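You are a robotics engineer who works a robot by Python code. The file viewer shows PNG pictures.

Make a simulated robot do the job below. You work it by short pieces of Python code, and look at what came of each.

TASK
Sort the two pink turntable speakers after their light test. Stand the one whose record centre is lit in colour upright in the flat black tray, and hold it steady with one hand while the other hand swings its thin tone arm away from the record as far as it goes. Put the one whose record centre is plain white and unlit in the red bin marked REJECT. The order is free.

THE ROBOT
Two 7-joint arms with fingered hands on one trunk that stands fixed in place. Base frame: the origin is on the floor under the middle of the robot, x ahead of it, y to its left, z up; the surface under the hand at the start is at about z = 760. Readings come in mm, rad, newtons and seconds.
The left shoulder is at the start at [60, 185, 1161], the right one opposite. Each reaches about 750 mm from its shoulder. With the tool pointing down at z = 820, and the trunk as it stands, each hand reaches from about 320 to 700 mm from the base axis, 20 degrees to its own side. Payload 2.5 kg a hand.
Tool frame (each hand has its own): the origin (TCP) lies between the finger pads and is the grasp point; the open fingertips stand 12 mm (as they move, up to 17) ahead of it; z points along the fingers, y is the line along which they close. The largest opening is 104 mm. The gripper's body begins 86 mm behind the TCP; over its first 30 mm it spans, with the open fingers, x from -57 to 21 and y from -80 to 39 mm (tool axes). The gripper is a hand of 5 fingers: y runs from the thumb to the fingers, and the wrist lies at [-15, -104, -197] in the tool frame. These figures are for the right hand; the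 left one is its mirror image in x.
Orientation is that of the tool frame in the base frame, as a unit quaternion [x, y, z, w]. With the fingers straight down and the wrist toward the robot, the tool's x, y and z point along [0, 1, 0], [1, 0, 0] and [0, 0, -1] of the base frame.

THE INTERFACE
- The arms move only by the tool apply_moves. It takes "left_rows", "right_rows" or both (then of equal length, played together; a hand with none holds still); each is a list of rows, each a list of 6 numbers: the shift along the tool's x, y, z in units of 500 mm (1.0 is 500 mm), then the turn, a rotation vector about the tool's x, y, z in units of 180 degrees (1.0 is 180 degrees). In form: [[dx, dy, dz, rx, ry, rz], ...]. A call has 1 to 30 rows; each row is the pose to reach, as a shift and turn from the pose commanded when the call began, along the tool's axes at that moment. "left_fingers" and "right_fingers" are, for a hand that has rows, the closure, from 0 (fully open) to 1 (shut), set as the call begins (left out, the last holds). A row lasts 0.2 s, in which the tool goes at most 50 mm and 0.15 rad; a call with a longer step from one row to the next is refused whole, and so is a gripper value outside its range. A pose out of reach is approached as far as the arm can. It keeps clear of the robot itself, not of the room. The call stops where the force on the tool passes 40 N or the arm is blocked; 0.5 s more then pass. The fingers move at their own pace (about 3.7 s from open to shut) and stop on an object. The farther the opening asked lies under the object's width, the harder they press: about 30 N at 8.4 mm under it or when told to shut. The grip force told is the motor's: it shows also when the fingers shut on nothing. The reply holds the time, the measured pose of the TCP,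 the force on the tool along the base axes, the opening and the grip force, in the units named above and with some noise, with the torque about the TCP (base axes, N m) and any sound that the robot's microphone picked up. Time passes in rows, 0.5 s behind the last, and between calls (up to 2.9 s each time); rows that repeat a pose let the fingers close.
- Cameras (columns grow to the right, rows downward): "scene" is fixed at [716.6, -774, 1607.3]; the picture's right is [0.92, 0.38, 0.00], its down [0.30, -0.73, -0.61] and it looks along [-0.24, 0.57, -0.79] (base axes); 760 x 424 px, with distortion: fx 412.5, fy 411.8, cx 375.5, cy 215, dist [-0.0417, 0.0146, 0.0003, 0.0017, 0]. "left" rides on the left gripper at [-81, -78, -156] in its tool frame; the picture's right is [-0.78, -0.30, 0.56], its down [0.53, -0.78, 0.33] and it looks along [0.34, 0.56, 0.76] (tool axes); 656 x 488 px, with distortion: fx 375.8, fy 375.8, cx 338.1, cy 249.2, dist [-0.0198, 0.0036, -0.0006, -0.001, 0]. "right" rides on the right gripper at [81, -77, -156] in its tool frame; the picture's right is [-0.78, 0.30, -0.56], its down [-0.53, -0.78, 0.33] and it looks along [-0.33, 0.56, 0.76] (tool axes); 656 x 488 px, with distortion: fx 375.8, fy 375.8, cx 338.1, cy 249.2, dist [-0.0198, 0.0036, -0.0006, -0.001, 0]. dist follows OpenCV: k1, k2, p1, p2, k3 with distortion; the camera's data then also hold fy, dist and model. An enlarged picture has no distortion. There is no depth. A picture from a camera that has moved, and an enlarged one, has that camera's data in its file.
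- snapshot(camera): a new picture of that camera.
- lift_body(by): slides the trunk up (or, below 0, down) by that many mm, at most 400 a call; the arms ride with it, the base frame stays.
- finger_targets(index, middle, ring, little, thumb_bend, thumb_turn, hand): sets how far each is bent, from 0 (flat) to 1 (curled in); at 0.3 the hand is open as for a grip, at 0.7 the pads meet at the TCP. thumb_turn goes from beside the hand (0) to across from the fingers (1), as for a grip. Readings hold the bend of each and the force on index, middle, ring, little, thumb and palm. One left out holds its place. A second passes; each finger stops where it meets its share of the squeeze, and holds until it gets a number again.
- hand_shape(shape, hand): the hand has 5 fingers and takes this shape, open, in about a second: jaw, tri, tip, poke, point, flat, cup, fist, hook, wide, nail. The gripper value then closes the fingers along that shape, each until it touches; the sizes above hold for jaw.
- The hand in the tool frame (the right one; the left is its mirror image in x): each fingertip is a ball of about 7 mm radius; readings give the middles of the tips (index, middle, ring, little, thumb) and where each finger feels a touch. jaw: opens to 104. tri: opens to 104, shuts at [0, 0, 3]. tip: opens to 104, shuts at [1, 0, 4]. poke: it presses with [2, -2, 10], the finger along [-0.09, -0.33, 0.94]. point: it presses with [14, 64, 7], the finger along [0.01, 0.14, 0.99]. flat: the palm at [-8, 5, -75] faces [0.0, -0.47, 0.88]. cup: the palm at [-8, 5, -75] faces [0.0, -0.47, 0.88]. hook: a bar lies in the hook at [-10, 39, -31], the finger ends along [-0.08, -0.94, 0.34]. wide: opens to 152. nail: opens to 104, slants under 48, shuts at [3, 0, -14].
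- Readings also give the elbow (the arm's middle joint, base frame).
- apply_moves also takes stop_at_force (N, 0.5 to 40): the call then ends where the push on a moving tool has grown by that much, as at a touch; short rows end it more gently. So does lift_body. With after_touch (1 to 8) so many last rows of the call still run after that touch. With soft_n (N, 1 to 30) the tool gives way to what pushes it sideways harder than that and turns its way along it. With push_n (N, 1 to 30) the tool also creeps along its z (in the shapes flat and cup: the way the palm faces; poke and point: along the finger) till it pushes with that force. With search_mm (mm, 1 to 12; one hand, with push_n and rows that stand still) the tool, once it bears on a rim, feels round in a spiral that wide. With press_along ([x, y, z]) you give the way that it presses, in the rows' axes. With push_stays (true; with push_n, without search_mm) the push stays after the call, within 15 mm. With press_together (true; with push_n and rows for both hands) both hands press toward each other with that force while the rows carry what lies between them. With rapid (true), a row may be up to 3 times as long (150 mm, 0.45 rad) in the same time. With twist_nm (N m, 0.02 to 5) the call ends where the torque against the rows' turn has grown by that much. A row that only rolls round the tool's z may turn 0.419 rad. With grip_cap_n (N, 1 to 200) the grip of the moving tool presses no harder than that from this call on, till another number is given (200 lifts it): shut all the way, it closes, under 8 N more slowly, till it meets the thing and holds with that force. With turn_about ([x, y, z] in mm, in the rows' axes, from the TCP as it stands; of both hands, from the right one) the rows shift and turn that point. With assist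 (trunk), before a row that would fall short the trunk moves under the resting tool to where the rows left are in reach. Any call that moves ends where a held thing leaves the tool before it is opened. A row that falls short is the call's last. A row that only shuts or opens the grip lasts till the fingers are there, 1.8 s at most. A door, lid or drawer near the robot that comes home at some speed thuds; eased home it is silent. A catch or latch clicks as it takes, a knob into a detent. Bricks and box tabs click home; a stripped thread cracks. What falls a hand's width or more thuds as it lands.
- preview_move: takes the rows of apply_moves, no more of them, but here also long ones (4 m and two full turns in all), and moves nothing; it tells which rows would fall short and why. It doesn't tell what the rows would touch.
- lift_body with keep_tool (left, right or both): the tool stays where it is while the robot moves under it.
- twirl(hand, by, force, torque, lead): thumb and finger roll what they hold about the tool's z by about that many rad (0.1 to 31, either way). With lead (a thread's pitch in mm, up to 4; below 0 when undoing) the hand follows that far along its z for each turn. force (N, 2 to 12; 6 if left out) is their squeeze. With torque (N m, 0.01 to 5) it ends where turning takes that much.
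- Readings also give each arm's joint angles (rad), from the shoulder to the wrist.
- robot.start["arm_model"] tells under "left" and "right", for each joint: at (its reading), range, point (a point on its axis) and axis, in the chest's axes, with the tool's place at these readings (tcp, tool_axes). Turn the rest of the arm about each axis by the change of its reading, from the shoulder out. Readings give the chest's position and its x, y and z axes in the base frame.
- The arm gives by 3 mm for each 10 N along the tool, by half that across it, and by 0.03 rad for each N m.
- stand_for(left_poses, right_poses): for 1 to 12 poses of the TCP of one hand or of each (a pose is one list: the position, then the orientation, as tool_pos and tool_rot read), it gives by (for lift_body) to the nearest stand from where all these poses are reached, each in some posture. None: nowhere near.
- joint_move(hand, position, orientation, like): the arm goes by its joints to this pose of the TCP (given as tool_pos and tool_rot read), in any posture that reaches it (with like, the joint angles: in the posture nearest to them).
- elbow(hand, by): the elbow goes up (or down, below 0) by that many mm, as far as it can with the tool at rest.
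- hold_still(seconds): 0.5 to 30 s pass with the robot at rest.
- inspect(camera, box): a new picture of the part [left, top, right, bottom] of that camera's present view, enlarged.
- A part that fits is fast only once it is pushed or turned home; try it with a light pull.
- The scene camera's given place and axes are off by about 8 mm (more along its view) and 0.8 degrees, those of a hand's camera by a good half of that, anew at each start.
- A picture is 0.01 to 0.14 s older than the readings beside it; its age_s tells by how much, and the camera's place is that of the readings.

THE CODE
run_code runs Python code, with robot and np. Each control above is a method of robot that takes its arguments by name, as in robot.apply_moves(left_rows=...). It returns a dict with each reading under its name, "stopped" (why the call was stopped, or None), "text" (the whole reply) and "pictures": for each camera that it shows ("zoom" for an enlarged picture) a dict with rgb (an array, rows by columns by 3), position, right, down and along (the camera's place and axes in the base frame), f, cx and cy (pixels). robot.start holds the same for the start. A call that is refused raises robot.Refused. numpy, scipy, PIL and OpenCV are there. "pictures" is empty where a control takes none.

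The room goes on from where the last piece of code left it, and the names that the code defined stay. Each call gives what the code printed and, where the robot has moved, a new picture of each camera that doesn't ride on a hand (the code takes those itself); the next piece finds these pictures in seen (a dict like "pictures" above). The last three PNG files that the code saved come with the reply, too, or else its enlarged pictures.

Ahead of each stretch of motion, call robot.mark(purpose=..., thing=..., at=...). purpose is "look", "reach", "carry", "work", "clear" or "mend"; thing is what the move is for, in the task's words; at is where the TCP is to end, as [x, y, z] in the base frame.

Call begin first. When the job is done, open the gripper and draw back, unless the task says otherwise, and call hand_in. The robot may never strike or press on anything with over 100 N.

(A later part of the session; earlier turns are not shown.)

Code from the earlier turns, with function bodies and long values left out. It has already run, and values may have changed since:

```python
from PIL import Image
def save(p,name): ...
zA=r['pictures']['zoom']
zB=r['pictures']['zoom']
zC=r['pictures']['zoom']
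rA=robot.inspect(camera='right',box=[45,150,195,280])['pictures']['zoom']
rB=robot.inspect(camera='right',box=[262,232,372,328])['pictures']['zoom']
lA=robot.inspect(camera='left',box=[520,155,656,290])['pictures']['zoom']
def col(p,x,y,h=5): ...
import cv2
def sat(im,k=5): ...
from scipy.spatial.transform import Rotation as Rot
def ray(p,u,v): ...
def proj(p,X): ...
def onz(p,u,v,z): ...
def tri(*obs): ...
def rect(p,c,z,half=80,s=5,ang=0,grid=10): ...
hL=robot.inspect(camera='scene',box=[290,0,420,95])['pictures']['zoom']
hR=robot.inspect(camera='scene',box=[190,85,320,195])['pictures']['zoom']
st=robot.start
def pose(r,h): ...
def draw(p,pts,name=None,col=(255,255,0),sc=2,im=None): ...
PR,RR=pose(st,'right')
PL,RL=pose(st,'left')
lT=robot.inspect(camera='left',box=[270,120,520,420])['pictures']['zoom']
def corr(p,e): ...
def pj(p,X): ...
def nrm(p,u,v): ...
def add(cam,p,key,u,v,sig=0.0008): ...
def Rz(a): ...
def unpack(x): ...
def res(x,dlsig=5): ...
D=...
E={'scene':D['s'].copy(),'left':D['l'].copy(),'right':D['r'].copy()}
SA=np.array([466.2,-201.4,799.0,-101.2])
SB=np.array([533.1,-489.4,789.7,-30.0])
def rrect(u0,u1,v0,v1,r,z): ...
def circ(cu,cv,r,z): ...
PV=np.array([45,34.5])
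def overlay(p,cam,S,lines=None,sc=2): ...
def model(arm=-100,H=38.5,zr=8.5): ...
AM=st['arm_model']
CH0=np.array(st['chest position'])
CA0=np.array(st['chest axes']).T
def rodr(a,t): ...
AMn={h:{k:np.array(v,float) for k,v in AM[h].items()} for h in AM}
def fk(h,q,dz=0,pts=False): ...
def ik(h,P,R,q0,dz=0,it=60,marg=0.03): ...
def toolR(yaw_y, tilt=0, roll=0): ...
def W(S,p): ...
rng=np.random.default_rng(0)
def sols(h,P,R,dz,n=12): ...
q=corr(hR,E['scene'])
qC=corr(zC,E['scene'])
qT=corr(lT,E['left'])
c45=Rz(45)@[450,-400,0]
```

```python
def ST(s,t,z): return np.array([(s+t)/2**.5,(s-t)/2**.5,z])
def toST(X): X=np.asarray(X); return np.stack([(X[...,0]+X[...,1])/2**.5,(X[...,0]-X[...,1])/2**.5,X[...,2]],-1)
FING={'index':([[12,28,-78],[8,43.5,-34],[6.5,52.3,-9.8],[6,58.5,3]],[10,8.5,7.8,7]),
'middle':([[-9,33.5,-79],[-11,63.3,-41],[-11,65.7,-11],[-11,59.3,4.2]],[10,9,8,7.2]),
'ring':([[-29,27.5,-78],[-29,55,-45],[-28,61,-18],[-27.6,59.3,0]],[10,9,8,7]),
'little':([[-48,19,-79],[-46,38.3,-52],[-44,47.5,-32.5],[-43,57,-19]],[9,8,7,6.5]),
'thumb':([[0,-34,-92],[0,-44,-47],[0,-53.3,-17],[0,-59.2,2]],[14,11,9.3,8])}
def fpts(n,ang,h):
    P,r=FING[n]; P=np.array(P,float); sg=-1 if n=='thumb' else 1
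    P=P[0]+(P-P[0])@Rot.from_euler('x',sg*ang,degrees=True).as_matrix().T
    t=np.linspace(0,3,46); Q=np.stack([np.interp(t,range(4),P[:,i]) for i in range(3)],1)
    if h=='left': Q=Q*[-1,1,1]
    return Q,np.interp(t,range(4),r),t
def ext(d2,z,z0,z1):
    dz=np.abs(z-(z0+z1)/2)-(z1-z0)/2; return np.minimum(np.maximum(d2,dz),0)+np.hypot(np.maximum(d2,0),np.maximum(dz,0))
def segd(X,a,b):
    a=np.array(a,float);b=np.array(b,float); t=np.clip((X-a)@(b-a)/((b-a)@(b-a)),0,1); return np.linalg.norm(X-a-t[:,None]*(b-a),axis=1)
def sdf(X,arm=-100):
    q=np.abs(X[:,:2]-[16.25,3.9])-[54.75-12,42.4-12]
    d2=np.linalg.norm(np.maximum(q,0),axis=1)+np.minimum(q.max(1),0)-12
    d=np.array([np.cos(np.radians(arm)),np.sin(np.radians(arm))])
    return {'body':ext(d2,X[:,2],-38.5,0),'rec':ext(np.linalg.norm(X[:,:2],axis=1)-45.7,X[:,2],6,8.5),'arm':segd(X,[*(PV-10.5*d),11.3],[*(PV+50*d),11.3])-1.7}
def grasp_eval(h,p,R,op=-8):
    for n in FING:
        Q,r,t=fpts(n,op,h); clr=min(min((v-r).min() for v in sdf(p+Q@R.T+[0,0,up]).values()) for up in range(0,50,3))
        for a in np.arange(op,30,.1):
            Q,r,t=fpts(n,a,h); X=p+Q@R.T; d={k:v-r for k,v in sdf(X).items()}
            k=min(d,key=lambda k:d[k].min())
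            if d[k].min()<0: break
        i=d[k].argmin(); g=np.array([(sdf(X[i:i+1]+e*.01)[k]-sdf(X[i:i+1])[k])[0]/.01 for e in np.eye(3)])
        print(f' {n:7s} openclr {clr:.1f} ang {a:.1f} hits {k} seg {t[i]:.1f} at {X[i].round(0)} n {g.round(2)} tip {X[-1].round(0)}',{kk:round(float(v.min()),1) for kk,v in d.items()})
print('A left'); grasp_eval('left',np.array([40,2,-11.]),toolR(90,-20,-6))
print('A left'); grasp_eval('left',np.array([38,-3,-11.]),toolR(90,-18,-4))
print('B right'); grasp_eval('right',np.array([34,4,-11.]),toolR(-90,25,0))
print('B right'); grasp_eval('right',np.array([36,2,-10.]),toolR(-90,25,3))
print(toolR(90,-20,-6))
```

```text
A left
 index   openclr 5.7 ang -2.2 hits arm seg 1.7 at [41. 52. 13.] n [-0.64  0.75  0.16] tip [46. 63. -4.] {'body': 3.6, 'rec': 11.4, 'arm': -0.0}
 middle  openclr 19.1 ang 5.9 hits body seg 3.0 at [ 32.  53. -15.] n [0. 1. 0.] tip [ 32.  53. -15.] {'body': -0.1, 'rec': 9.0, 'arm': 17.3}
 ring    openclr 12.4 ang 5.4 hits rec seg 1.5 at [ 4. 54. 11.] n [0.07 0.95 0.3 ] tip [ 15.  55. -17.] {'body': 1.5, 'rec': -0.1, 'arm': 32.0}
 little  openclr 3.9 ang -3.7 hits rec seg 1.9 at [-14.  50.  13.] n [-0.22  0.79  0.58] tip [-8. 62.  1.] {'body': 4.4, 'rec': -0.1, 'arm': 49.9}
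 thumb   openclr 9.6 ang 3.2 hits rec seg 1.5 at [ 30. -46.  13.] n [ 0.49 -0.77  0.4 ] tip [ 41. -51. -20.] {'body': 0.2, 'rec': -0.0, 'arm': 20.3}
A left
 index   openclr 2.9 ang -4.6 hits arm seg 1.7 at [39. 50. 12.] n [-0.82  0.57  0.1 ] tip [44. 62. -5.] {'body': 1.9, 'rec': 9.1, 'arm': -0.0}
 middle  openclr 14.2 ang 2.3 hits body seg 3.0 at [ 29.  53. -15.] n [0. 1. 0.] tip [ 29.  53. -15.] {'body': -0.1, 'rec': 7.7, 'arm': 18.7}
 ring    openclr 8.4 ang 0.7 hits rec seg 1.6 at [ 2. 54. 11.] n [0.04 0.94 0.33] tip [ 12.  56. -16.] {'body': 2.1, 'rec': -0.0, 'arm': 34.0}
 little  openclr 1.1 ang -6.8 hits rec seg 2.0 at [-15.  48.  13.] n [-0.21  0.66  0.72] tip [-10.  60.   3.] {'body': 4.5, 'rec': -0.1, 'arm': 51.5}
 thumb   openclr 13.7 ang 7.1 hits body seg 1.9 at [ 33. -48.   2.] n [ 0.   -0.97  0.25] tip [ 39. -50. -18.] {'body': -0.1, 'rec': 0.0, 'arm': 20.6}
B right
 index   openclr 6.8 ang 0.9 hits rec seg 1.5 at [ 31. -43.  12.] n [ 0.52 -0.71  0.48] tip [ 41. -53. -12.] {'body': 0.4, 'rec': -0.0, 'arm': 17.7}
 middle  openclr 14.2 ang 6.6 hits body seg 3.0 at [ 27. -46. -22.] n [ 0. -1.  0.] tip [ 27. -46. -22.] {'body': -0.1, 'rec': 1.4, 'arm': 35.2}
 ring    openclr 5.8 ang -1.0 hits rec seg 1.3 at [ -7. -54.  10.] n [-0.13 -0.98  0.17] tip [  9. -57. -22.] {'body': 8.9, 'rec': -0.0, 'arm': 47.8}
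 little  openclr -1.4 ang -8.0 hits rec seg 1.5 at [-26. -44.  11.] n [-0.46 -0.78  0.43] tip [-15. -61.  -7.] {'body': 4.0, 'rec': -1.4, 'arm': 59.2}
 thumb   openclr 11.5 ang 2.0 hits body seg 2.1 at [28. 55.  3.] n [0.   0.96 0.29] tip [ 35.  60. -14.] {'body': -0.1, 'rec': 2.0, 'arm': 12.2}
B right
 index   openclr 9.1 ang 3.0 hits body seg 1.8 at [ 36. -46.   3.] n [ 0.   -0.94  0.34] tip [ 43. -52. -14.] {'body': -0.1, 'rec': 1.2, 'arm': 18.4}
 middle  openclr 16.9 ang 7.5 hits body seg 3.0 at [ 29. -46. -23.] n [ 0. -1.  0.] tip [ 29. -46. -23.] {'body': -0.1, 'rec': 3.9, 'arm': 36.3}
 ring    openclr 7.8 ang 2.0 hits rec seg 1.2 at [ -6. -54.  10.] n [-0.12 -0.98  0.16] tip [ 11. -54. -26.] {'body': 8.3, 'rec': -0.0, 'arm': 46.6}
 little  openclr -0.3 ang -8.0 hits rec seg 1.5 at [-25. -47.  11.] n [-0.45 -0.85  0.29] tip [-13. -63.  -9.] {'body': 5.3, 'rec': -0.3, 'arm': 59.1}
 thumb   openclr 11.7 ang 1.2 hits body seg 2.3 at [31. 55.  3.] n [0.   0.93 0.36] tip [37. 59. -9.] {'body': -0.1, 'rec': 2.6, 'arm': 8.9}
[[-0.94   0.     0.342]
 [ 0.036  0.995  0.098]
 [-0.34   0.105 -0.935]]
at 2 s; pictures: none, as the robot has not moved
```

```python
GA=(np.array([42,1,-8.]),toolR(90,-17,-4)); GB=(np.array([36.5,2.5,-10.]),toolR(-90,25,1.5))
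grasp_eval('left',*GA); grasp_eval('right',*GB)
def hand_at(S,G): return W(S,G[0]),Rz(S[3])@G[1]
def S_at(s,t,ztop,yaw):
    c=ST(s,t,ztop)-Rz(yaw)@[16.25,3.9,0]; return np.r_[c,yaw]
def wrist(h,P,R): return P+R@[15 if h=='left' else -15,-104,-197]
for dz in (-100,-140,-180):
    sh=np.array([62,184,1161+dz]); shr=np.array([63,-187,1161+dz])
    print('dz',dz,'A',np.linalg.norm(wrist('left',*hand_at(SA,GA))-sh).round(),'B',np.linalg.norm(wrist('right',*hand_at(SB,GB))-shr).round())
    for th in (-11,0,10,20,30):
        S=S_at(424,487,803,th-90); P,R=hand_at(S,GA)
        X=toST(np.vstack([S[:3]+L@Rz(S[3]).T for L in model()]))
        F=np.vstack([np.c_[toST(P+fpts(n,-8,'left')[0]@R.T),fpts(n,-8,'left')[1]] for n in FING]); F=F[F[:,2]-F[:,3]<835]
        print('  th',th,np.linalg.norm(wrist('left',P,R)-sh).round(),'spk',(X[:,0].min()-347).round(),(X[:,1].min()-413).round(),(566-X[:,1].max()).round(),'fing',((F[:,0]-F[:,3]).min()-347).round(),((F[:,1]-F[:,3]).min()-413).round(),(566-(F[:,1]+F[:,3]).max()).round())
def p7(P,R): return [*map(float,P),*map(float,Rot.from_matrix(R).as_quat())]
print(robot.stand_for(left_poses=[p7(*hand_at(SA,GA)),p7(*hand_at(S_at(424,487,803,-80),GA))],right_poses=[p7(*hand_at(SB,GB))])['text'])
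```

```text
index   openclr 4.9 ang -3.5 hits arm seg 1.7 at [43. 53. 15.] n [-0.35  0.87  0.35] tip [48. 64. -3.] {'body': 5.5, 'rec': 14.9, 'arm': -0.0}
 middle  openclr 18.2 ang 5.0 hits body seg 3.0 at [ 33.  53. -13.] n [0. 1. 0.] tip [ 33.  53. -13.] {'body': -0.0, 'rec': 11.0, 'arm': 15.2}
 ring    openclr 13.8 ang 5.5 hits body seg 3.0 at [ 16.  53. -15.] n [0. 1. 0.] tip [ 16.  53. -15.] {'body': -0.0, 'rec': 0.6, 'arm': 28.9}
 little  openclr 5.8 ang -2.0 hits rec seg 2.1 at [-9. 50. 13.] n [-0.14  0.74  0.66] tip [-5. 59.  3.] {'body': 4.9, 'rec': -0.0, 'arm': 46.3}
 thumb   openclr 13.9 ang 4.6 hits body seg 2.1 at [ 38. -47.   2.] n [ 0.   -0.96  0.26] tip [ 43. -50. -15.] {'body': -0.0, 'rec': 2.6, 'arm': 19.2}
 index   openclr 9.2 ang 2.7 hits body seg 1.9 at [ 37. -46.   2.] n [ 0.   -0.95  0.32] tip [ 44. -52. -13.] {'body': -0.1, 'rec': 1.4, 'arm': 17.6}
 middle  openclr 16.4 ang 7.4 hits body seg 3.0 at [ 29. -46. -22.] n [ 0. -1.  0.] tip [ 29. -46. -22.] {'body': -0.1, 'rec': 3.3, 'arm': 35.2}
 ring    openclr 7.3 ang 1.0 hits rec seg 1.3 at [ -5. -54.  10.] n [-0.1  -0.98  0.2 ] tip [ 12. -55. -24.] {'body': 8.7, 'rec': -0.1, 'arm': 46.1}
 little  openclr -0.9 ang -8.0 hits rec seg 1.5 at [-23. -46.  11.] n [-0.42 -0.83  0.36] tip [-13. -63.  -7.] {'body': 5.4, 'rec': -0.9, 'arm': 58.1}
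 thumb   openclr 11.9 ang 1.4 hits body seg 2.1 at [31. 54.  4.] n [0.   0.89 0.45] tip [ 38.  59. -11.] {'body': -0.1, 'rec': 2.9, 'arm': 9.0}
dz -100 A 456.0 B 515.0
  th -11 508.0 spk 13.0 13.0 18.0 fing 6.0 18.0 -0.0
  th 0 505.0 spk 13.0 10.0 15.0 fing -2.0 31.0 3.0
  th 10 508.0 spk 16.0 10.0 15.0 fing -7.0 39.0 9.0
  th 20 515.0 spk 19.0 10.0 15.0 fing -9.0 45.0 16.0
  th 30 527.0 spk 25.0 12.0 18.0 fing -10.0 38.0 25.0
dz -140 A 450.0 B 508.0
  th -11 503.0 spk 13.0 13.0 18.0 fing 6.0 18.0 -0.0
  th 0 500.0 spk 13.0 10.0 15.0 fing -2.0 31.0 3.0
  th 10 502.0 spk 16.0 10.0 15.0 fing -7.0 39.0 9.0
  th 20 510.0 spk 19.0 10.0 15.0 fing -9.0 45.0 16.0
  th 30 521.0 spk 25.0 12.0 18.0 fing -10.0 38.0 25.0
dz -180 A 447.0 B 504.0
  th -11 500.0 spk 13.0 13.0 18.0 fing 6.0 18.0 -0.0
  th 0 497.0 spk 13.0 10.0 15.0 fing -2.0 31.0 3.0
  th 10 500.0 spk 16.0 10.0 15.0 fing -7.0 39.0 9.0
  th 20 507.0 spk 19.0 10.0 15.0 fing -9.0 45.0 16.0
  th 30 519.0 spk 25.0 12.0 18.0 fing -10.0 38.0 25.0
by: None
at 2 s; pictures: scene
```

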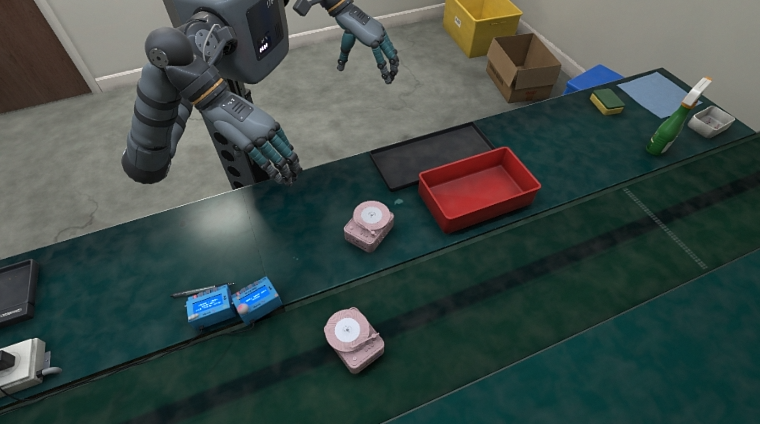

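```python
print('A',robot.stand_for(left_poses=[p7(*hand_at(SA,GA))])['text'])
for th in (0,10):
  for tl,rl in ((17,4),(22,4),(17,8),(22,8),(26,8)):
    G=(GA[0],toolR(90,-tl,-rl)); P,R=hand_at(S_at(432,487,803,th-90),G)
    print('bin',th,tl,rl,np.linalg.norm((wrist('left',P,R)-[62,184,0])[:2]).round(),robot.stand_for(left_poses=[p7(P,R)])['text'])
for tl in (25,28,31,35):
    P,R=hand_at(SB,(GB[0],toolR(-90,tl,1.5)))
    print('B',tl,np.linalg.norm((wrist('right',P,R)-[63,-187,0])[:2]).round(),robot.stand_for(right_poses=[p7(P,R)])['text'])
```

```text
A by: -200.0
bin 0 17 4 501.0 by: None
bin 0 22 4 496.0 by: -200.0
bin 0 17 8 489.0 by: -200.0
bin 0 22 8 485.0 by: -200.0
bin 0 26 8 482.0 by: -200.0
bin 10 17 4 503.0 by: None
bin 10 22 4 495.0 by: -200.0
bin 10 17 8 493.0 by: -200.0
bin 10 22 8 485.0 by: -200.0
bin 10 26 8 479.0 by: -200.0
B 25 504.0 by: None
B 28 495.0 by: -200.0
B 31 486.0 by: -200.0
B 35 476.0 by: -200.0
at 2 s; pictures: scene
```

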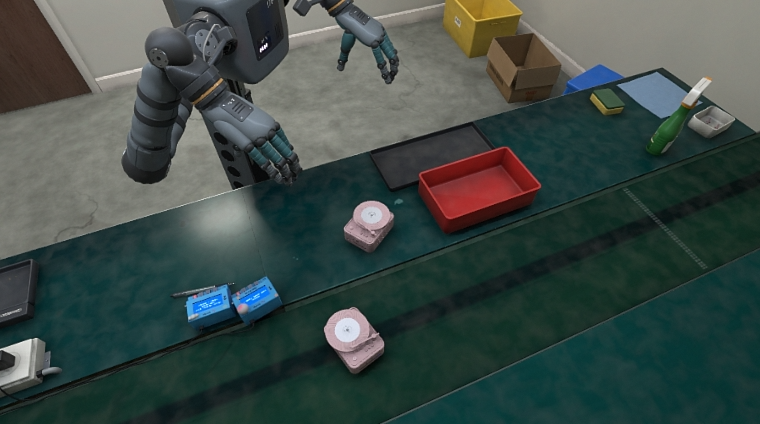

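```python
CMD={'left':pose(st,'left'),'right':pose(st,'right')}
def row(h,P,R,base=None):
    P0,R0=base or CMD[h]
    return [*map(float,R0.T@(P-P0)/500),*map(float,Rot.from_matrix(R0.T@R).as_rotvec()/np.pi)]
def up(pr,z): return pr[0]+[0,0,z],pr[1]
def prev(**kw):
    r=robot.preview_move(**{h+'_rows':[row(h,*p) for p in v] for h,v in kw.items()}); return r
GA=(np.array([43,1,-8.]),toolR(90,-21,-6)); GB=(np.array([38.5,2.5,-10.]),toolR(-90,29,1.5))
for dz in (100,150):
    a=hand_at(SA,GA); b=hand_at(S_at(432,487,803,-85),GA)
    r=prev(left=[up(a,dz+80),up(a,dz),up(a,dz+100),up(b,dz+100),up(b,dz)]); print(dz,r['text'])
    a=hand_at(SB,GB); b=hand_at(S_at(380,310,803,45),GB)
    r=prev(right=[up(a,dz+80),up(a,dz),up(a,dz+60)]); print(dz,r['text'])
print(r.keys())
```

```text
100 every row is in reach
left fingertips at the last pose, as now bent (base frame): [[707.0, -66.0, 901.0], [707.0, -50.0, 895.0], [707.0, -33.0, 892.0], [701.0, -13.0, 904.0], [591.0, -70.0, 888.0]]
100 every row is in reach
right fingertips at the last pose, as now bent (base frame): [[543.0, -559.0, 939.0], [530.0, -553.0, 930.0], [516.0, -544.0, 925.0], [497.0, -531.0, 935.0], [596.0, -455.0, 940.0]]
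150 every row is in reach
left fingertips at the last pose, as now bent (base frame): [[707.0, -66.0, 951.0], [707.0, -50.0, 945.0], [707.0, -33.0, 942.0], [701.0, -13.0, 954.0], [591.0, -70.0, 938.0]]
150 every row is in reach
right fingertips at the last pose, as now bent (base frame): [[543.0, -559.0, 989.0], [530.0, -552.0, 980.0], [515.0, -544.0, 975.0], [497.0, -531.0, 985.0], [596.0, -455.0, 990.0]]
dict_keys(['stopped', 'text', 'every row is in reach', 'right fingertips at the last pose, as now bent (base frame)', 'pictures'])
at 2 s; pictures: scene
```

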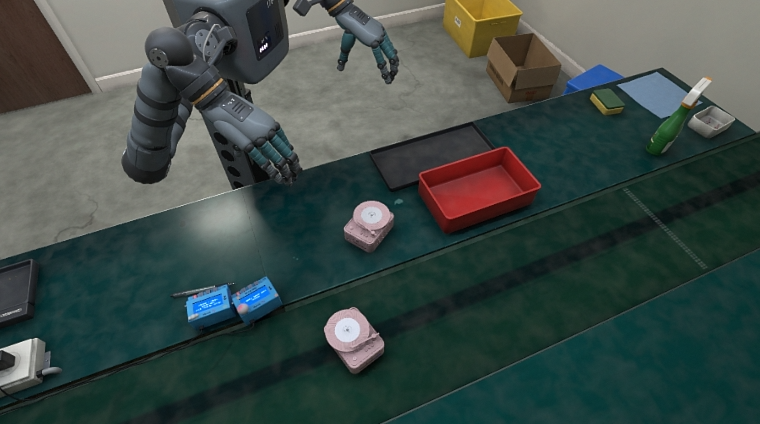

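```python
TIPL=np.array([-14,63,0.])
def point_pose(S,tip,yawy,tilt=0,roll=0):
    R=toolR(yawy,tilt,roll); return W(S,tip)-R@TIPL,R
dz=120
for phi,yy in ((45,-90),(70,-90),(90,-70),(135,-45)):
    S=S_at(375,310,803,phi)
    a=hand_at(SB,GB); b=hand_at(S,GB); m=((a[0]+b[0])/2,Rz((phi+30)/2)@a[1])
    c=point_pose(S,[27,-3,17],yy); rdy=(c[0]+Rz(phi)@[120,0,80],c[1])
    r=prev(right=[up(a,dz+80),up(a,dz),up(a,dz+60),up(m,dz+80),up(b,dz+60),up(b,dz),up(b,dz),up(b,dz)],left=[up(rdy,dz)]*6+[up(c,dz+20),up(c,dz)]); print(phi,yy,r['text'].split('left fingertips')[0])
    q=st['right_joint angles']
    for p in (up(a,80),a,up(m,80),b):
        q,e=ik('right',*p,q,-dz); print('   R',q.round(2),round(e,3),fk('right',q,-dz,True)[2][3].round())
    q=st['left_joint angles']
    for p in (hand_at(SA,GA),hand_at(S_at(432,487,803,-85),GA),rdy,c):
        q,e=ik('left',*p,q,-dz); print('   L',q.round(2),round(e,3),fk('left',q,-dz,True)[2][3].round())
grasp_eval('left',*GA); grasp_eval('right',*GB)
```

```text
45 -90 left hand would fall short: row 1, 2, 3, 4, 5, 6, 7, 8 (row 1: joint 7 at its end (1 is at the shoulder); short by 156.0 mm and 0.768 rad; another posture of the arm reaches the last pose; with assist the robot looks for a place from which the rows are in reach)

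   R [ 1.14  0.52 -0.3   0.81 -0.23 -1.66  1.94] 0.0 [ 282. -314.  959.]
   R [ 1.02  0.49 -0.3   0.7  -0.23 -1.48  2.06] 0.0 [ 275. -306.  932.]
   R [ 0.69  0.02 -0.19  1.8  -0.55 -1.97  1.43] 0.0 [ 247. -187.  846.]
   R [ 0.51 -0.29 -0.66  1.64 -0.5  -1.68  1.5 ] 0.0 [197. -96. 826.]
   L [ 1.65 -0.27 -1.99  1.28 -2.27  0.81 -1.22] 0.0 [ 315.   97. 1053.]
   L [ 1.59 -0.03 -2.06  0.79 -1.83  0.56 -1.77] 0.001 [ 329.  161. 1037.]
   L [ 2.18  0.71 -2.54  1.74 -2.    0.12 -2.97] 0.814 [ 242.  354. 1150.]
   L [ 2.11  0.6  -2.54  1.89 -1.92  0.12 -2.97] 0.525 [ 265.  328. 1144.]
70 -90 left hand would fall short: row 1, 2, 3, 4, 5, 6, 7, 8 (row 1: joint 7 at its end (1 is at the shoulder); short by 153.0 mm and 0.75 rad; another posture of the arm reaches the last pose; with assist the robot looks for a place from which the rows are in reach)

   R [ 1.14  0.52 -0.3   0.81 -0.23 -1.66  1.94] 0.0 [ 282. -314.  959.]
   R [ 1.02  0.49 -0.3   0.7  -0.23 -1.48  2.06] 0.0 [ 275. -306.  932.]
   R [ 0.76  0.46 -0.48  1.91  0.07 -1.98  1.71] 0.001 [ 243. -295.  876.]
   R [ 0.73  0.12 -0.89  1.78  0.15 -1.53  1.49] 0.0 [ 248. -201.  848.]
   L [ 1.65 -0.27 -1.99  1.28 -2.27  0.81 -1.22] 0.0 [ 315.   97. 1053.]
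   L [ 1.59 -0.03 -2.06  0.79 -1.83  0.56 -1.77] 0.001 [ 329.  161. 1037.]
   L [ 2.26  0.84 -2.54  1.91 -2.02  0.27 -2.97] 0.823 [ 215.  380. 1148.]
   L [ 2.11  0.62 -2.54  1.9  -1.93  0.13 -2.97] 0.528 [ 263.  332. 1143.]
90 -70 left hand would fall short: row 1, 2, 3, 4, 5, 6, 7, 8 (row 1: joint 7 at its end (1 is at the shoulder); short by 109.0 mm and 0.436 rad; another posture of the arm reaches the last pose; with assist the robot looks for a place from which the rows are in reach)

   R [ 1.14  0.52 -0.3   0.81 -0.23 -1.66  1.94] 0.0 [ 282. -314.  959.]
   R [ 1.02  0.49 -0.3   0.7  -0.23 -1.48  2.06] 0.0 [ 275. -306.  932.]
   R [ 0.69  0.48 -0.37  1.97  0.15 -1.88  1.54] 0.0 [ 228. -303.  866.]
   R [ 0.7   0.17 -0.76  1.76  0.42 -1.37  1.08] 0.0 [ 242. -218.  845.]
   L [ 1.65 -0.27 -1.99  1.28 -2.27  0.81 -1.22] 0.0 [ 315.   97. 1053.]
   L [ 1.59 -0.03 -2.06  0.79 -1.83  0.56 -1.77] 0.001 [ 329.  161. 1037.]
   L [ 2.43  0.99 -2.54  2.06 -1.73  0.55 -2.97] 0.57 [ 174.  406. 1149.]
   L [ 2.17  0.67 -2.54  1.93 -1.66  0.23 -2.97] 0.301 [ 250.  344. 1151.]
135 -45 left hand would fall short: row 1, 2, 3, 4, 5, 6 (row 1: joint 7 at its end (1 is at the shoulder); short by 10.0 mm and 0.035 rad; another posture of the arm reaches the last pose; with assist the robot looks for a place from which the rows are in reach)

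   R [ 1.14  0.52 -0.3   0.81 -0.23 -1.66  1.94] 0.0 [ 282. -314.  959.]
   R [ 1.02  0.49 -0.3   0.7  -0.23 -1.48  2.06] 0.0 [ 275. -306.  932.]
   R [ 0.61  0.65 -0.24  1.99  0.53 -1.63  1.24] 0.0 [ 199. -345.  874.]
   R [ 0.89  0.2  -0.71  1.35  1.19 -1.32  0.09] 0.001 [ 276. -226.  885.]
   L [ 1.65 -0.27 -1.99  1.28 -2.27  0.81 -1.22] 0.0 [ 315.   97. 1053.]
   L [ 1.59 -0.03 -2.06  0.79 -1.83  0.56 -1.77] 0.001 [ 329.  161. 1037.]
   L [ 0.99  1.33 -0.66  2.29 -1.57  1.29 -2.97] 0.066 [ 131.  445. 1013.]
   L [ 1.07  0.91 -1.04  1.96 -1.91  1.16 -2.97] 0.001 [222. 388. 964.]
 index   openclr 5.3 ang -3.3 hits arm seg 1.8 at [44. 53. 15.] n [-0.34  0.86  0.39] tip [49. 64. -0.] {'body': 6.1, 'rec': 14.6, 'arm': -0.1}
 middle  openclr 18.1 ang 5.2 hits body seg 3.0 at [ 35.  53. -12.] n [0. 1. 0.] tip [ 35.  53. -12.] {'body': -0.1, 'rec': 10.4, 'arm': 14.3}
 ring    openclr 12.9 ang 5.5 hits rec seg 1.6 at [ 7. 53. 12.] n [0.12 0.92 0.38] tip [ 18.  54. -15.] {'body': 0.4, 'rec': -0.0, 'arm': 28.3}
 little  openclr 4.1 ang -3.6 hits rec seg 2.0 at [-10.  49.  14.] n [-0.14  0.68  0.72] tip [-5. 61.  3.] {'body': 5.3, 'rec': -0.1, 'arm': 46.5}
 thumb   openclr 12.6 ang 4.5 hits body seg 2.0 at [ 37. -48.   2.] n [ 0.   -0.98  0.18] tip [ 44. -50. -17.] {'body': -0.0, 'rec': 2.0, 'arm': 19.8}
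 index   openclr 8.9 ang 2.7 hits body seg 1.9 at [ 39. -46.   2.] n [ 0.   -0.95  0.32] tip [ 46. -52. -12.] {'body': -0.1, 'rec': 1.4, 'arm': 17.5}
 middle  openclr 15.6 ang 7.4 hits body seg 3.0 at [ 32. -46. -23.] n [ 0. -1.  0.] tip [ 32. -46. -23.] {'body': -0.1, 'rec': 3.2, 'arm': 35.0}
 ring    openclr 6.1 ang 0.1 hits rec seg 1.1 at [ -7. -54.  11.] n [-0.12 -0.96  0.25] tip [ 14. -56. -25.] {'body': 8.7, 'rec': -0.1, 'arm': 46.4}
 little  openclr -2.8 ang -8.0 hits rec seg 1.3 at [-26. -43.  11.] n [-0.46 -0.77  0.44] tip [-11. -62. -11.] {'body': 2.6, 'rec': -2.8, 'arm': 57.7}
 thumb   openclr 11.2 ang 1.2 hits body seg 2.1 at [32. 55.  4.] n [0.   0.92 0.4 ] tip [ 40.  60. -11.] {'body': -0.0, 'rec': 2.8, 'arm': 8.5}
at 2 s; pictures: scene
```

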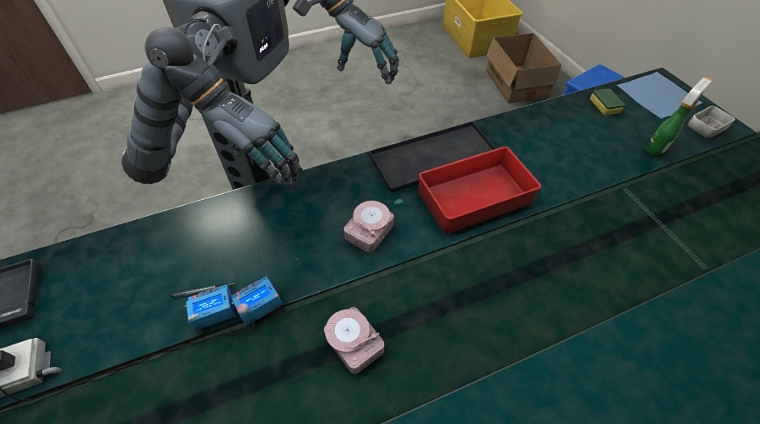

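```python
def seg(a,b,r,n=6): return np.c_[np.linspace(a,b,n),np.full(n,r)]
def hand_sph(h,shape):
    L=[seg(FING[n][0][0],[-15+(FING[n][0][0][0]+15)*.5,-55,-132],16) for n in ('index','middle','ring','little')]
    L+=[seg([-15,-75,-158],[-15,-104,-197],43,3),seg([87,-87,-170],[87,-87,-170],30,1)]
    if shape=='jaw':
        for n in FING: Q,r,_=fpts(n,2,'right'); L.append(np.c_[Q,r][::4])
    else:
        L+=[seg([12,28,-78],[14,60,-25],9),seg([14,60,-25],[14,63,0],7.5,4)]
        for x in (-10,-29,-47): L+=[seg([x,30,-78],[x,15,-25],10),seg([x,15,-25],[x,-15,-30],10)]
        L+=[seg([0,-34,-92],[15,-35,-45],14),seg([15,-35,-45],[0,0,-20],10)]
    X=np.vstack(L)
    return X*[-1,1,1,1] if h=='left' else X
def sph_world(h,shape,P,R,q=None,dz=0):
    X=hand_sph(h,shape); X=np.c_[P+X[:,:3]@R.T,X[:,3]]
    if q is not None:
        J=fk(h,q,dz,True)[2]; X=np.vstack([X,seg(J[3],J[5],48,8)])
    return X
def clear(A,B): return (np.linalg.norm(A[:,None,:3]-B[None,:,:3],axis=2)-A[:,None,3]-B[None,:,3])
qbin,_=ik('left',*hand_at(S_at(432,487,803,-85),GA),st['left_joint angles'],-120)
out=[]
for phi in (45,90,110,135):
    S=S_at(375,310,803,phi); b=hand_at(S,GB); qr,e=ik('right',*b,[0.7,0.3,-0.6,1.7,0.4,-1.4,1.],-120); Rs=sph_world('right','jaw',*b,qr,-120)
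    for yy in (0,-15,-30,-45,-60):
        for tl in (0,-15,-30):
          for rl in (0,-10):
            c=point_pose(S,[27,-3,17],yy,tl,rl); q,e=ik('left',*c,qbin,-120,marg=0.25)
            if e>0.003: continue
            Ls=sph_world('left','point',*c,q,-120); C=clear(Ls,Rs)
            out.append((phi,yy,tl,rl,C.min().round(),C[Ls[:,3]>25][:,Rs[:,3]>25].min().round(),q.round(2)))
for phi in (45,90,110,135):
    for o in sorted([o for o in out if o[0]==phi],key=lambda o:-min(o[4]*3,o[5]))[:5]: print(o)
```

```text
(45, -45, 0, -10, np.float64(-2.0), np.float64(-2.0), array([ 1.97,  0.89, -2.31,  1.97, -1.93,  0.31, -2.59]))
(45, -15, -30, 0, np.float64(-9.0), np.float64(-9.0), array([ 1.88,  0.95, -2.22,  2.01, -1.89,  0.36, -1.97]))
(45, -15, -30, -10, np.float64(-10.0), np.float64(-10.0), array([ 1.71,  1.04, -2.13,  2.07, -2.56,  0.31, -1.52]))
(45, -30, -15, -10, np.float64(-11.0), np.float64(-11.0), array([ 1.94,  0.93, -2.32,  2.01, -2.11,  0.27, -2.12]))
(45, -30, -15, 0, np.float64(-15.0), np.float64(-15.0), array([ 1.93,  0.87, -2.18,  1.92, -1.58,  0.5 , -2.54]))
(90, -45, 0, -10, np.float64(18.0), np.float64(55.0), array([ 1.98,  0.93, -2.31,  2.  , -1.92,  0.32, -2.63]))
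(90, -30, -15, -10, np.float64(19.0), np.float64(43.0), array([ 1.94,  0.97, -2.31,  2.03, -2.07,  0.28, -2.19]))
(90, -15, -30, -10, np.float64(16.0), np.float64(42.0), array([ 1.73,  1.07, -2.16,  2.09, -2.55,  0.3 , -1.55]))
(90, -30, 0, -10, np.float64(18.0), np.float64(41.0), array([ 1.97,  0.89, -2.29,  2.18, -2.5 ,  0.62, -1.83]))
(90, -15, -15, -10, np.float64(16.0), np.float64(35.0), array([ 1.83,  0.96, -2.18,  2.21, -2.6 ,  0.66, -1.51]))
(110, -15, -30, -10, np.float64(18.0), np.float64(65.0), array([ 1.73,  1.09, -2.16,  2.11, -2.56,  0.3 , -1.55]))
(110, -30, 0, -10, np.float64(17.0), np.float64(60.0), array([ 1.97,  0.91, -2.29,  2.19, -2.51,  0.62, -1.83]))
(110, -30, -15, -10, np.float64(17.0), np.float64(66.0), array([ 1.94,  0.99, -2.31,  2.05, -2.09,  0.29, -2.19]))
(110, -45, 0, -10, np.float64(17.0), np.float64(78.0), array([ 1.98,  0.95, -2.31,  2.01, -1.93,  0.33, -2.62]))
(110, -15, -15, -10, np.float64(18.0), np.float64(47.0), array([ 1.83,  0.98, -2.18,  2.23, -2.61,  0.66, -1.51]))
(135, -30, 0, -10, np.float64(16.0), np.float64(92.0), array([ 1.98,  0.92, -2.29,  2.22, -2.52,  0.64, -1.82]))
(135, -15, -15, -10, np.float64(15.0), np.float64(80.0), array([ 1.81,  0.99, -2.16,  2.25, -2.61,  0.68, -1.51]))
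(135, -45, 0, -10, np.float64(15.0), np.float64(114.0), array([ 1.99,  0.96, -2.31,  2.04, -1.97,  0.34, -2.59]))
(135, -15, 0, 0, np.float64(13.0), np.float64(42.0), array([ 2.01,  0.72, -2.18,  2.2 , -2.19,  0.94, -1.68]))
(135, -30, 0, 0, np.float64(13.0), np.float64(63.0), array([ 2.05,  0.82, -2.24,  2.11, -2.03,  0.69, -2.14]))
at 2 s; pictures: none, as the robot has not moved
```

```python
from scipy.spatial.transform import Slerp
def bez(ctrl,n=200):
    from math import comb
    c=np.array(ctrl,float); k=len(c)-1; t=np.linspace(0,1,n)[:,None]
    return sum(comb(k,i)*t**i*(1-t)**(k-i)*c[i] for i in range(k+1))
def path(curve,R0,R1,step=38,rstep=0.125,rspan=(0,1),nmin=2):
    d=np.r_[0,np.cumsum(np.linalg.norm(np.diff(curve,axis=0),axis=1))]; L=max(d[-1],1e-6)
    rv=Rot.from_matrix(R1@R0.T).as_rotvec()
    for n in range(nmin,80):
        t=np.linspace(0,1,n+1); s=0.45*t+0.55*(t*t*(3-2*t))
        P=np.stack([np.interp(s*L,d,curve[:,i]) for i in range(3)],1)
        f=np.clip((t-rspan[0])/(rspan[1]-rspan[0]),0,1); f=0.75*f+0.25*f*f*(3-2*f)
        if np.linalg.norm(np.diff(P,axis=0),axis=1).max()<=step and np.diff(f).max()*np.linalg.norm(rv)<=rstep: break
    return [(P[i],Rot.from_rotvec(rv*f[i]).as_matrix()@R0) for i in range(1,n+1)]
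def show(r,h):
    print('t',r['time'],'stopped',r['stopped'])
    for k in r:
        if k.startswith(h) or k in('chest position',) or 'sound' in k: print('  ',k,r[k])
def go(opts={},**kw):
    global last
    r=robot.apply_moves(**{h+'_rows':[row(h,*p) for p in v] for h,v in kw.items()},**opts); last=r
    for h,v in kw.items():
        P,R=pose(r,h); print(h,'rows',len(v),'err',(P-v[-1][0]).round(1),Rot.from_matrix(R@v[-1][1].T).as_rotvec().round(3))
        CMD[h]=v[-1] if r['stopped'] is None else (P,R)
        show(r,h)
    return r
dz=110
S=S_at(375,310,803,135)
a=hand_at(SB,GB); b=hand_at(S,GB); m=((a[0]+b[0])/2,Rz(82)@a[1])
c=point_pose(S,[27,-3,17],-30,-8,-5); c2=point_pose(S,[80,20,15],-30,-8,-5); rdy=(c[0]+ST(150,0,100),c[1])
r=prev(right=[up(a,dz+80),up(a,dz),up(a,dz+60),up(m,dz+80),up(b,dz+60)]+[up(b,dz)]*4,left=[up(rdy,dz)]*6+[up(c,dz+20),up(c,dz),up(c2,dz)]); print(r['text'])
```

```text
left hand would fall short: row 1, 2, 3, 4, 5, 6 (row 1: joint 7 at its end (1 is at the shoulder); short by 23.0 mm and 0.035 rad; another posture of the arm reaches the last pose; with assist the robot looks for a place from which the rows are in reach)
left fingertips at the last pose, as now bent (base frame): [[427.0, 90.0, 924.0], [437.0, 104.0, 920.0], [446.0, 118.0, 922.0], [451.0, 136.0, 939.0], [329.0, 153.0, 913.0]]
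right fingertips at the last pose, as now bent (base frame): [[504.0, 109.0, 901.0], [515.0, 100.0, 892.0], [527.0, 88.0, 887.0], [541.0, 71.0, 897.0], [426.0, 23.0, 902.0]]
at 2 s; pictures: scene
```

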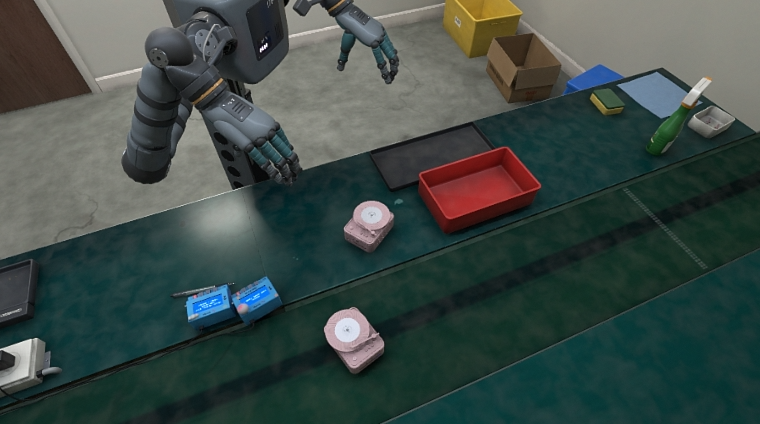

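```python
gA=hand_at(SA,GA)
robot.mark(purpose='reach',thing='the speaker with the plain white, unlit record centre',at=[float(v) for v in gA[0]])
r=robot.lift_body(by=-110); show(r,'left')
r=robot.hand_shape(shape='wide',hand='left'); show(r,'left'); print(r['right_tool_pos'],r['right_tool_rot'])
for h in CMD: CMD[h]=up(CMD[h],-110)
print(CMD)
```

```text
t 3.9 stopped None
   left_tool_pos [381.3, -33.2, 974.5]
   left_tool_rot [0.706, 0.708, 0.0, -0.002]
   left_ft_force [0.1, 0.2, 0.4]
   left_ft_torque [-0.02, 0.02, 0.0]
   left_finger_gap 103.7
   left_finger_force 0.0
   left_shape jaw
   left_bend [0.3, 0.3, 0.3, 0.3, 0.3, 0.97]
   left_finger forces [0.1, 0.0, 0.1, 0.0, 0.0, 0.1]
   left_fingertips [[-6.0, 58.0, 3.3], [11.5, 58.3, 4.4], [27.3, 59.8, 0.2], [42.7, 56.8, -19.6], [-0.4, -58.5, 2.0]]
   left_joint angles [2.244, 0.262, -1.716, 1.997, -1.604, 1.435, -1.405]
   left_elbow [271.7, 236.0, 1215.4]
   chest position [2.0, -2.4, 1050.9]
t 4.8 stopped None
   left_tool_pos [379.9, -33.2, 974.2]
   left_tool_rot [0.707, 0.707, 0.0, -0.002]
   left_ft_force [1.1, 0.2, -1.2]
   left_ft_torque [-0.03, 0.02, -0.02]
   left_finger_gap 151.4
   left_finger_force 0.0
   left_shape wide
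   left_bend [0.14, 0.17, 0.14, 0.04, 0.0, 1.0]
   left_finger forces [0.0, 0.0, 0.0, 0.0, 0.1, 0.1]
   left_fingertips [[-5.9, 81.9, -14.0], [11.6, 80.9, -11.6], [28.1, 81.4, -15.4], [44.5, 74.2, -33.4], [-0.3, -82.9, -13.6]]
   left_joint angles [2.243, 0.262, -1.716, 1.998, -1.606, 1.435, -1.403]
   left_elbow [271.7, 236.0, 1215.4]
   chest position [2.2, -2.4, 1050.9]
[342.1, -372.4, 997.2] [0.707, 0.707, 0.0, -0.002]
{'left': (array([380.7, -33.8, 975.1]), array([[ 0.   ,  1.   , -0.003],
       [ 1.   ,  0.   ,  0.   ],
       [ 0.   , -0.003, -1.   ]])), 'right': (array([ 343.4, -373.3,  996.9]), array([[ 0.   ,  1.   , -0.003],
       [ 1.   ,  0.   ,  0.003],
       [ 0.003, -0.003, -1.   ]]))}
at 5 s; pictures: scene
```

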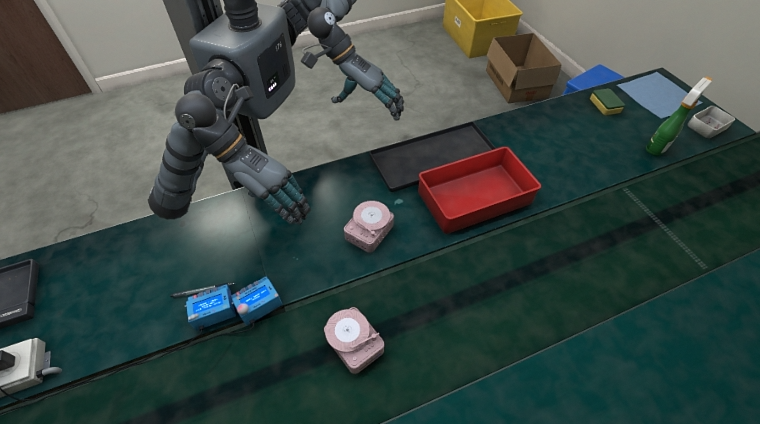

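```python
R0=Rot.from_quat([0.707,0.707,0,-0.001]).as_matrix()
CMD={'left':(np.array([380.6,-33.4,974.8]),R0),'right':(np.array([342.8,-372.9,997.0]),R0)}
pre=up(gA,50); P0=CMD['left'][0]
pl=path(bez([P0,pre[0]+[0,15,70],pre[0]]),CMD['left'][1],pre[1])
print(prev(left=pl)['text'])
r=go(left=pl,opts=dict(left_fingers=0.18,grip_cap_n=20))
l2=robot.snapshot(camera='left')['pictures']['left']
Image.fromarray(overlay(l2,'left',SA)).save('a.png')
z=robot.inspect(camera='scene',box=[300,150,440,260])['pictures']['zoom']
P,R=pose(r,'left'); draw(corr(z,E['scene']),P+np.array(r['left_fingertips'])@R.T,'b.png');
```

```text
every row is in reach
left fingertips at the last pose, as now bent (base frame): [[537.0, -259.0, 866.0], [539.0, -244.0, 858.0], [544.0, -228.0, 854.0], [539.0, -204.0, 865.0], [377.0, -222.0, 846.0]]
left rows 10 err [-0.9 -1.6 -1.3] [-0.    -0.002  0.002]
t 7.3 stopped None
   left_tool_pos [457.9, -245.4, 839.7]
   left_tool_rot [0.764, 0.616, -0.107, 0.156]
   left_ft_force [0.0, -0.3, -0.1]
   left_ft_torque [-0.01, 0.0, 0.01]
   left_finger_gap 124.4
   left_finger_force 0.2
   left_shape wide
   left_bend [0.25, 0.24, 0.23, 0.17, 0.0, 1.0]
   left_finger forces [0.1, 0.0, 0.0, 0.0, 0.1, 0.0]
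   left_fingertips [[-5.9, 68.6, -2.6], [11.2, 70.1, -2.2], [28.8, 70.3, -6.6], [43.2, 67.0, -25.2], [0.0, -69.8, -3.5]]
   left_joint angles [1.484, -0.18, -1.641, 1.346, -2.391, 1.068, -1.471]
   left_elbow [321.4, 115.0, 1028.1]
   left joints allow a turn about the tool's z of [0.698, -0.349]
   chest position [4.1, -3.5, 1051.6]
at 7 s; pictures: scene, a.png, b.png
```

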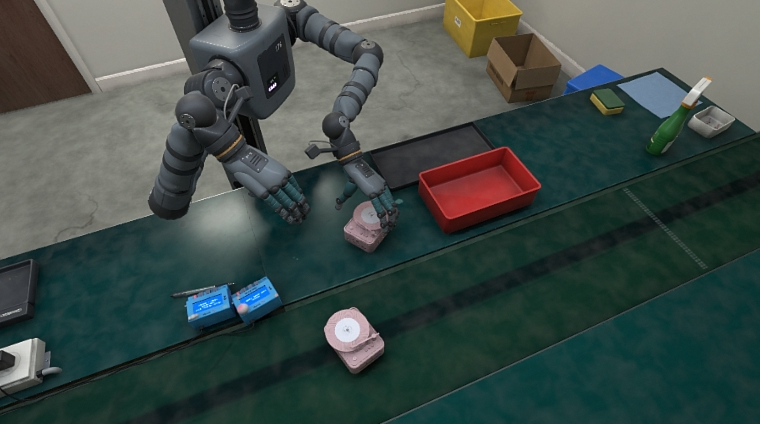

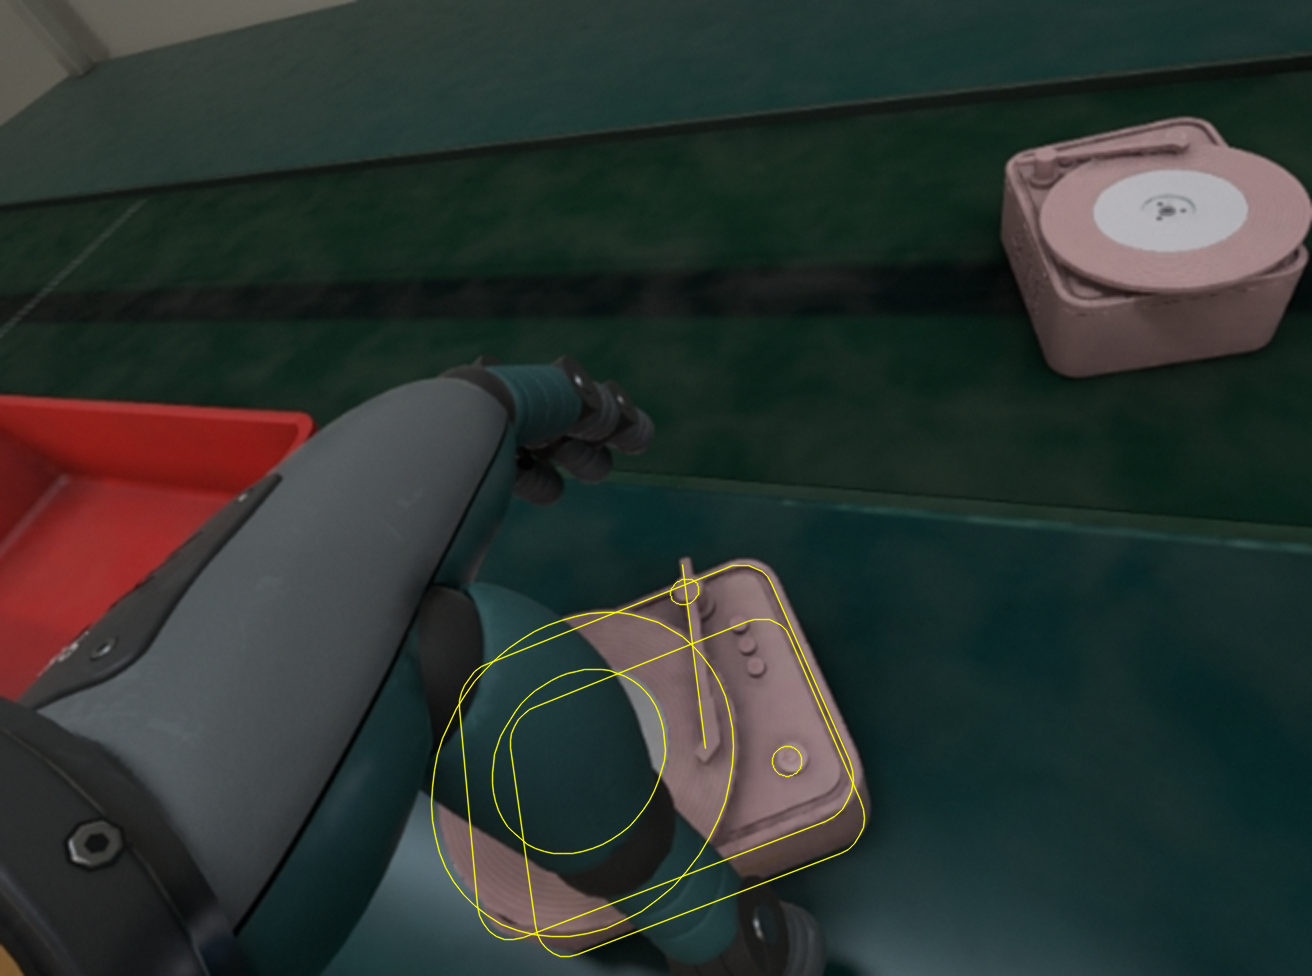

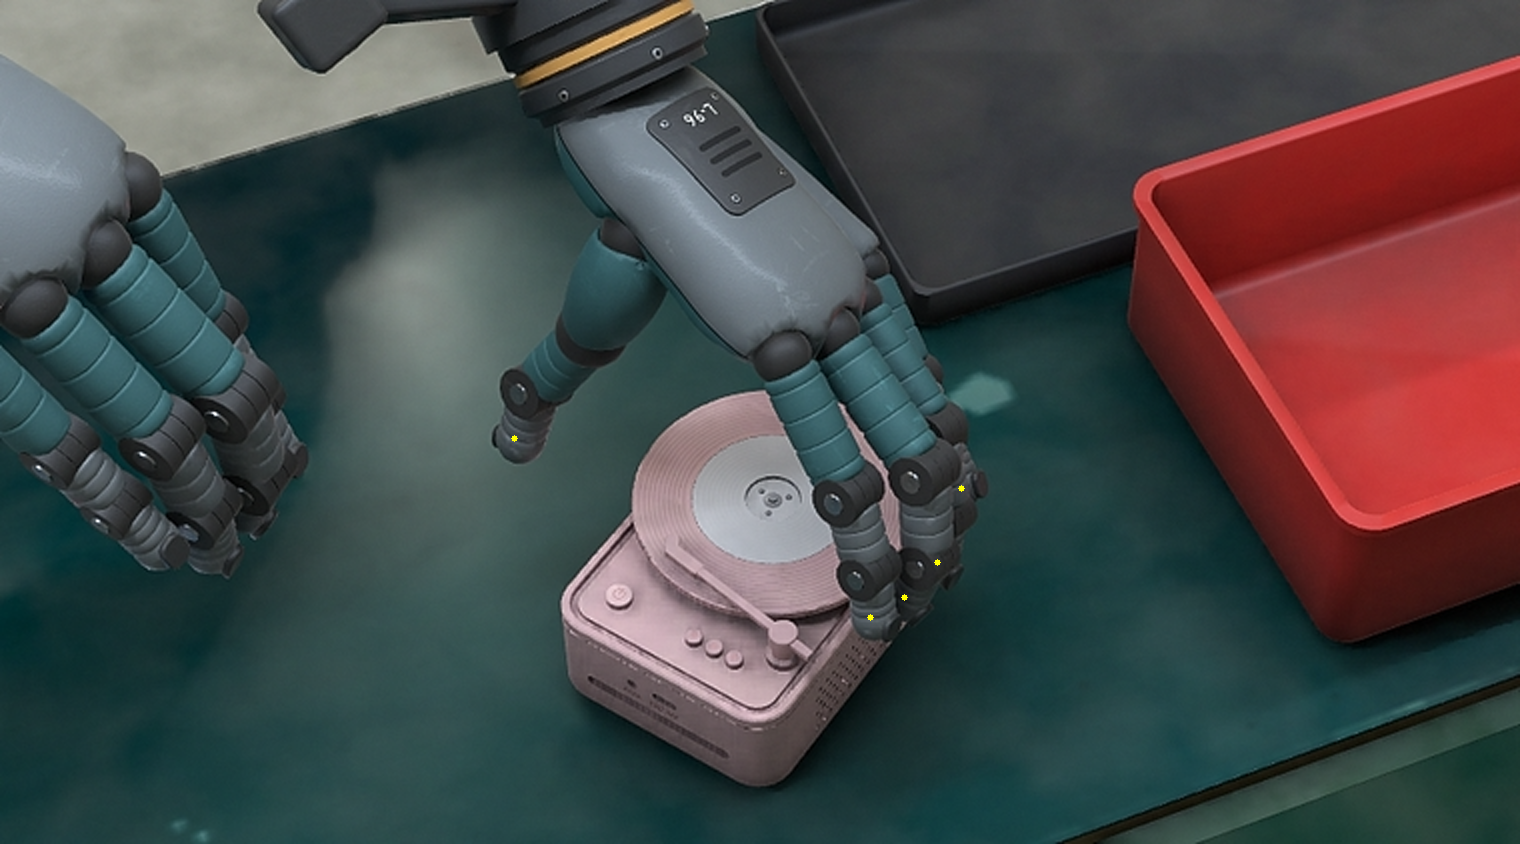

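```python
print('A shadow',col(z,360,250,3),col(z,330,240,3))
lB=robot.inspect(camera='left',box=[490,50,656,195])['pictures']['zoom']
Image.fromarray(overlay(lB,'left',SB)).save('a.png')
lA2=robot.inspect(camera='left',box=[290,270,450,440])['pictures']['zoom']
Image.fromarray(overlay(lA2,'left',SA)).save('b.png')
q=corr(lB,E['left'])
for p_ in ([-18,0,8.5],[0,18,8.5],[-36,0,8.5],[0,36,8.5]):
    u,v=proj(q,W(SB,p_))[0].astype(int); print('B',col(lB,u,v,4))
q=corr(lA,E['left'])
for p_ in ([-18,0,8.5],[0,18,8.5],[-36,0,8.5],[0,36,8.5]):
    u,v=proj(q,W(SA,p_))[0].astype(int); print('A',col(lA,u,v,4))
```

```text
A shadow [173.  175.9 181.1] [164.5 136.2 138.8]
B [225.  223.7 225.5]
B [225.5 223.8 226.1]
B [210.3 175.  177.1]
B [207.4 171.2 172.1]
A [201.6 201.2 202.2]
A [204.5 203.8 204.6]
A [198.9 165.9 166.6]
A [205.3 170.1 172.7]
at 7 s; pictures: a.png, b.png
```

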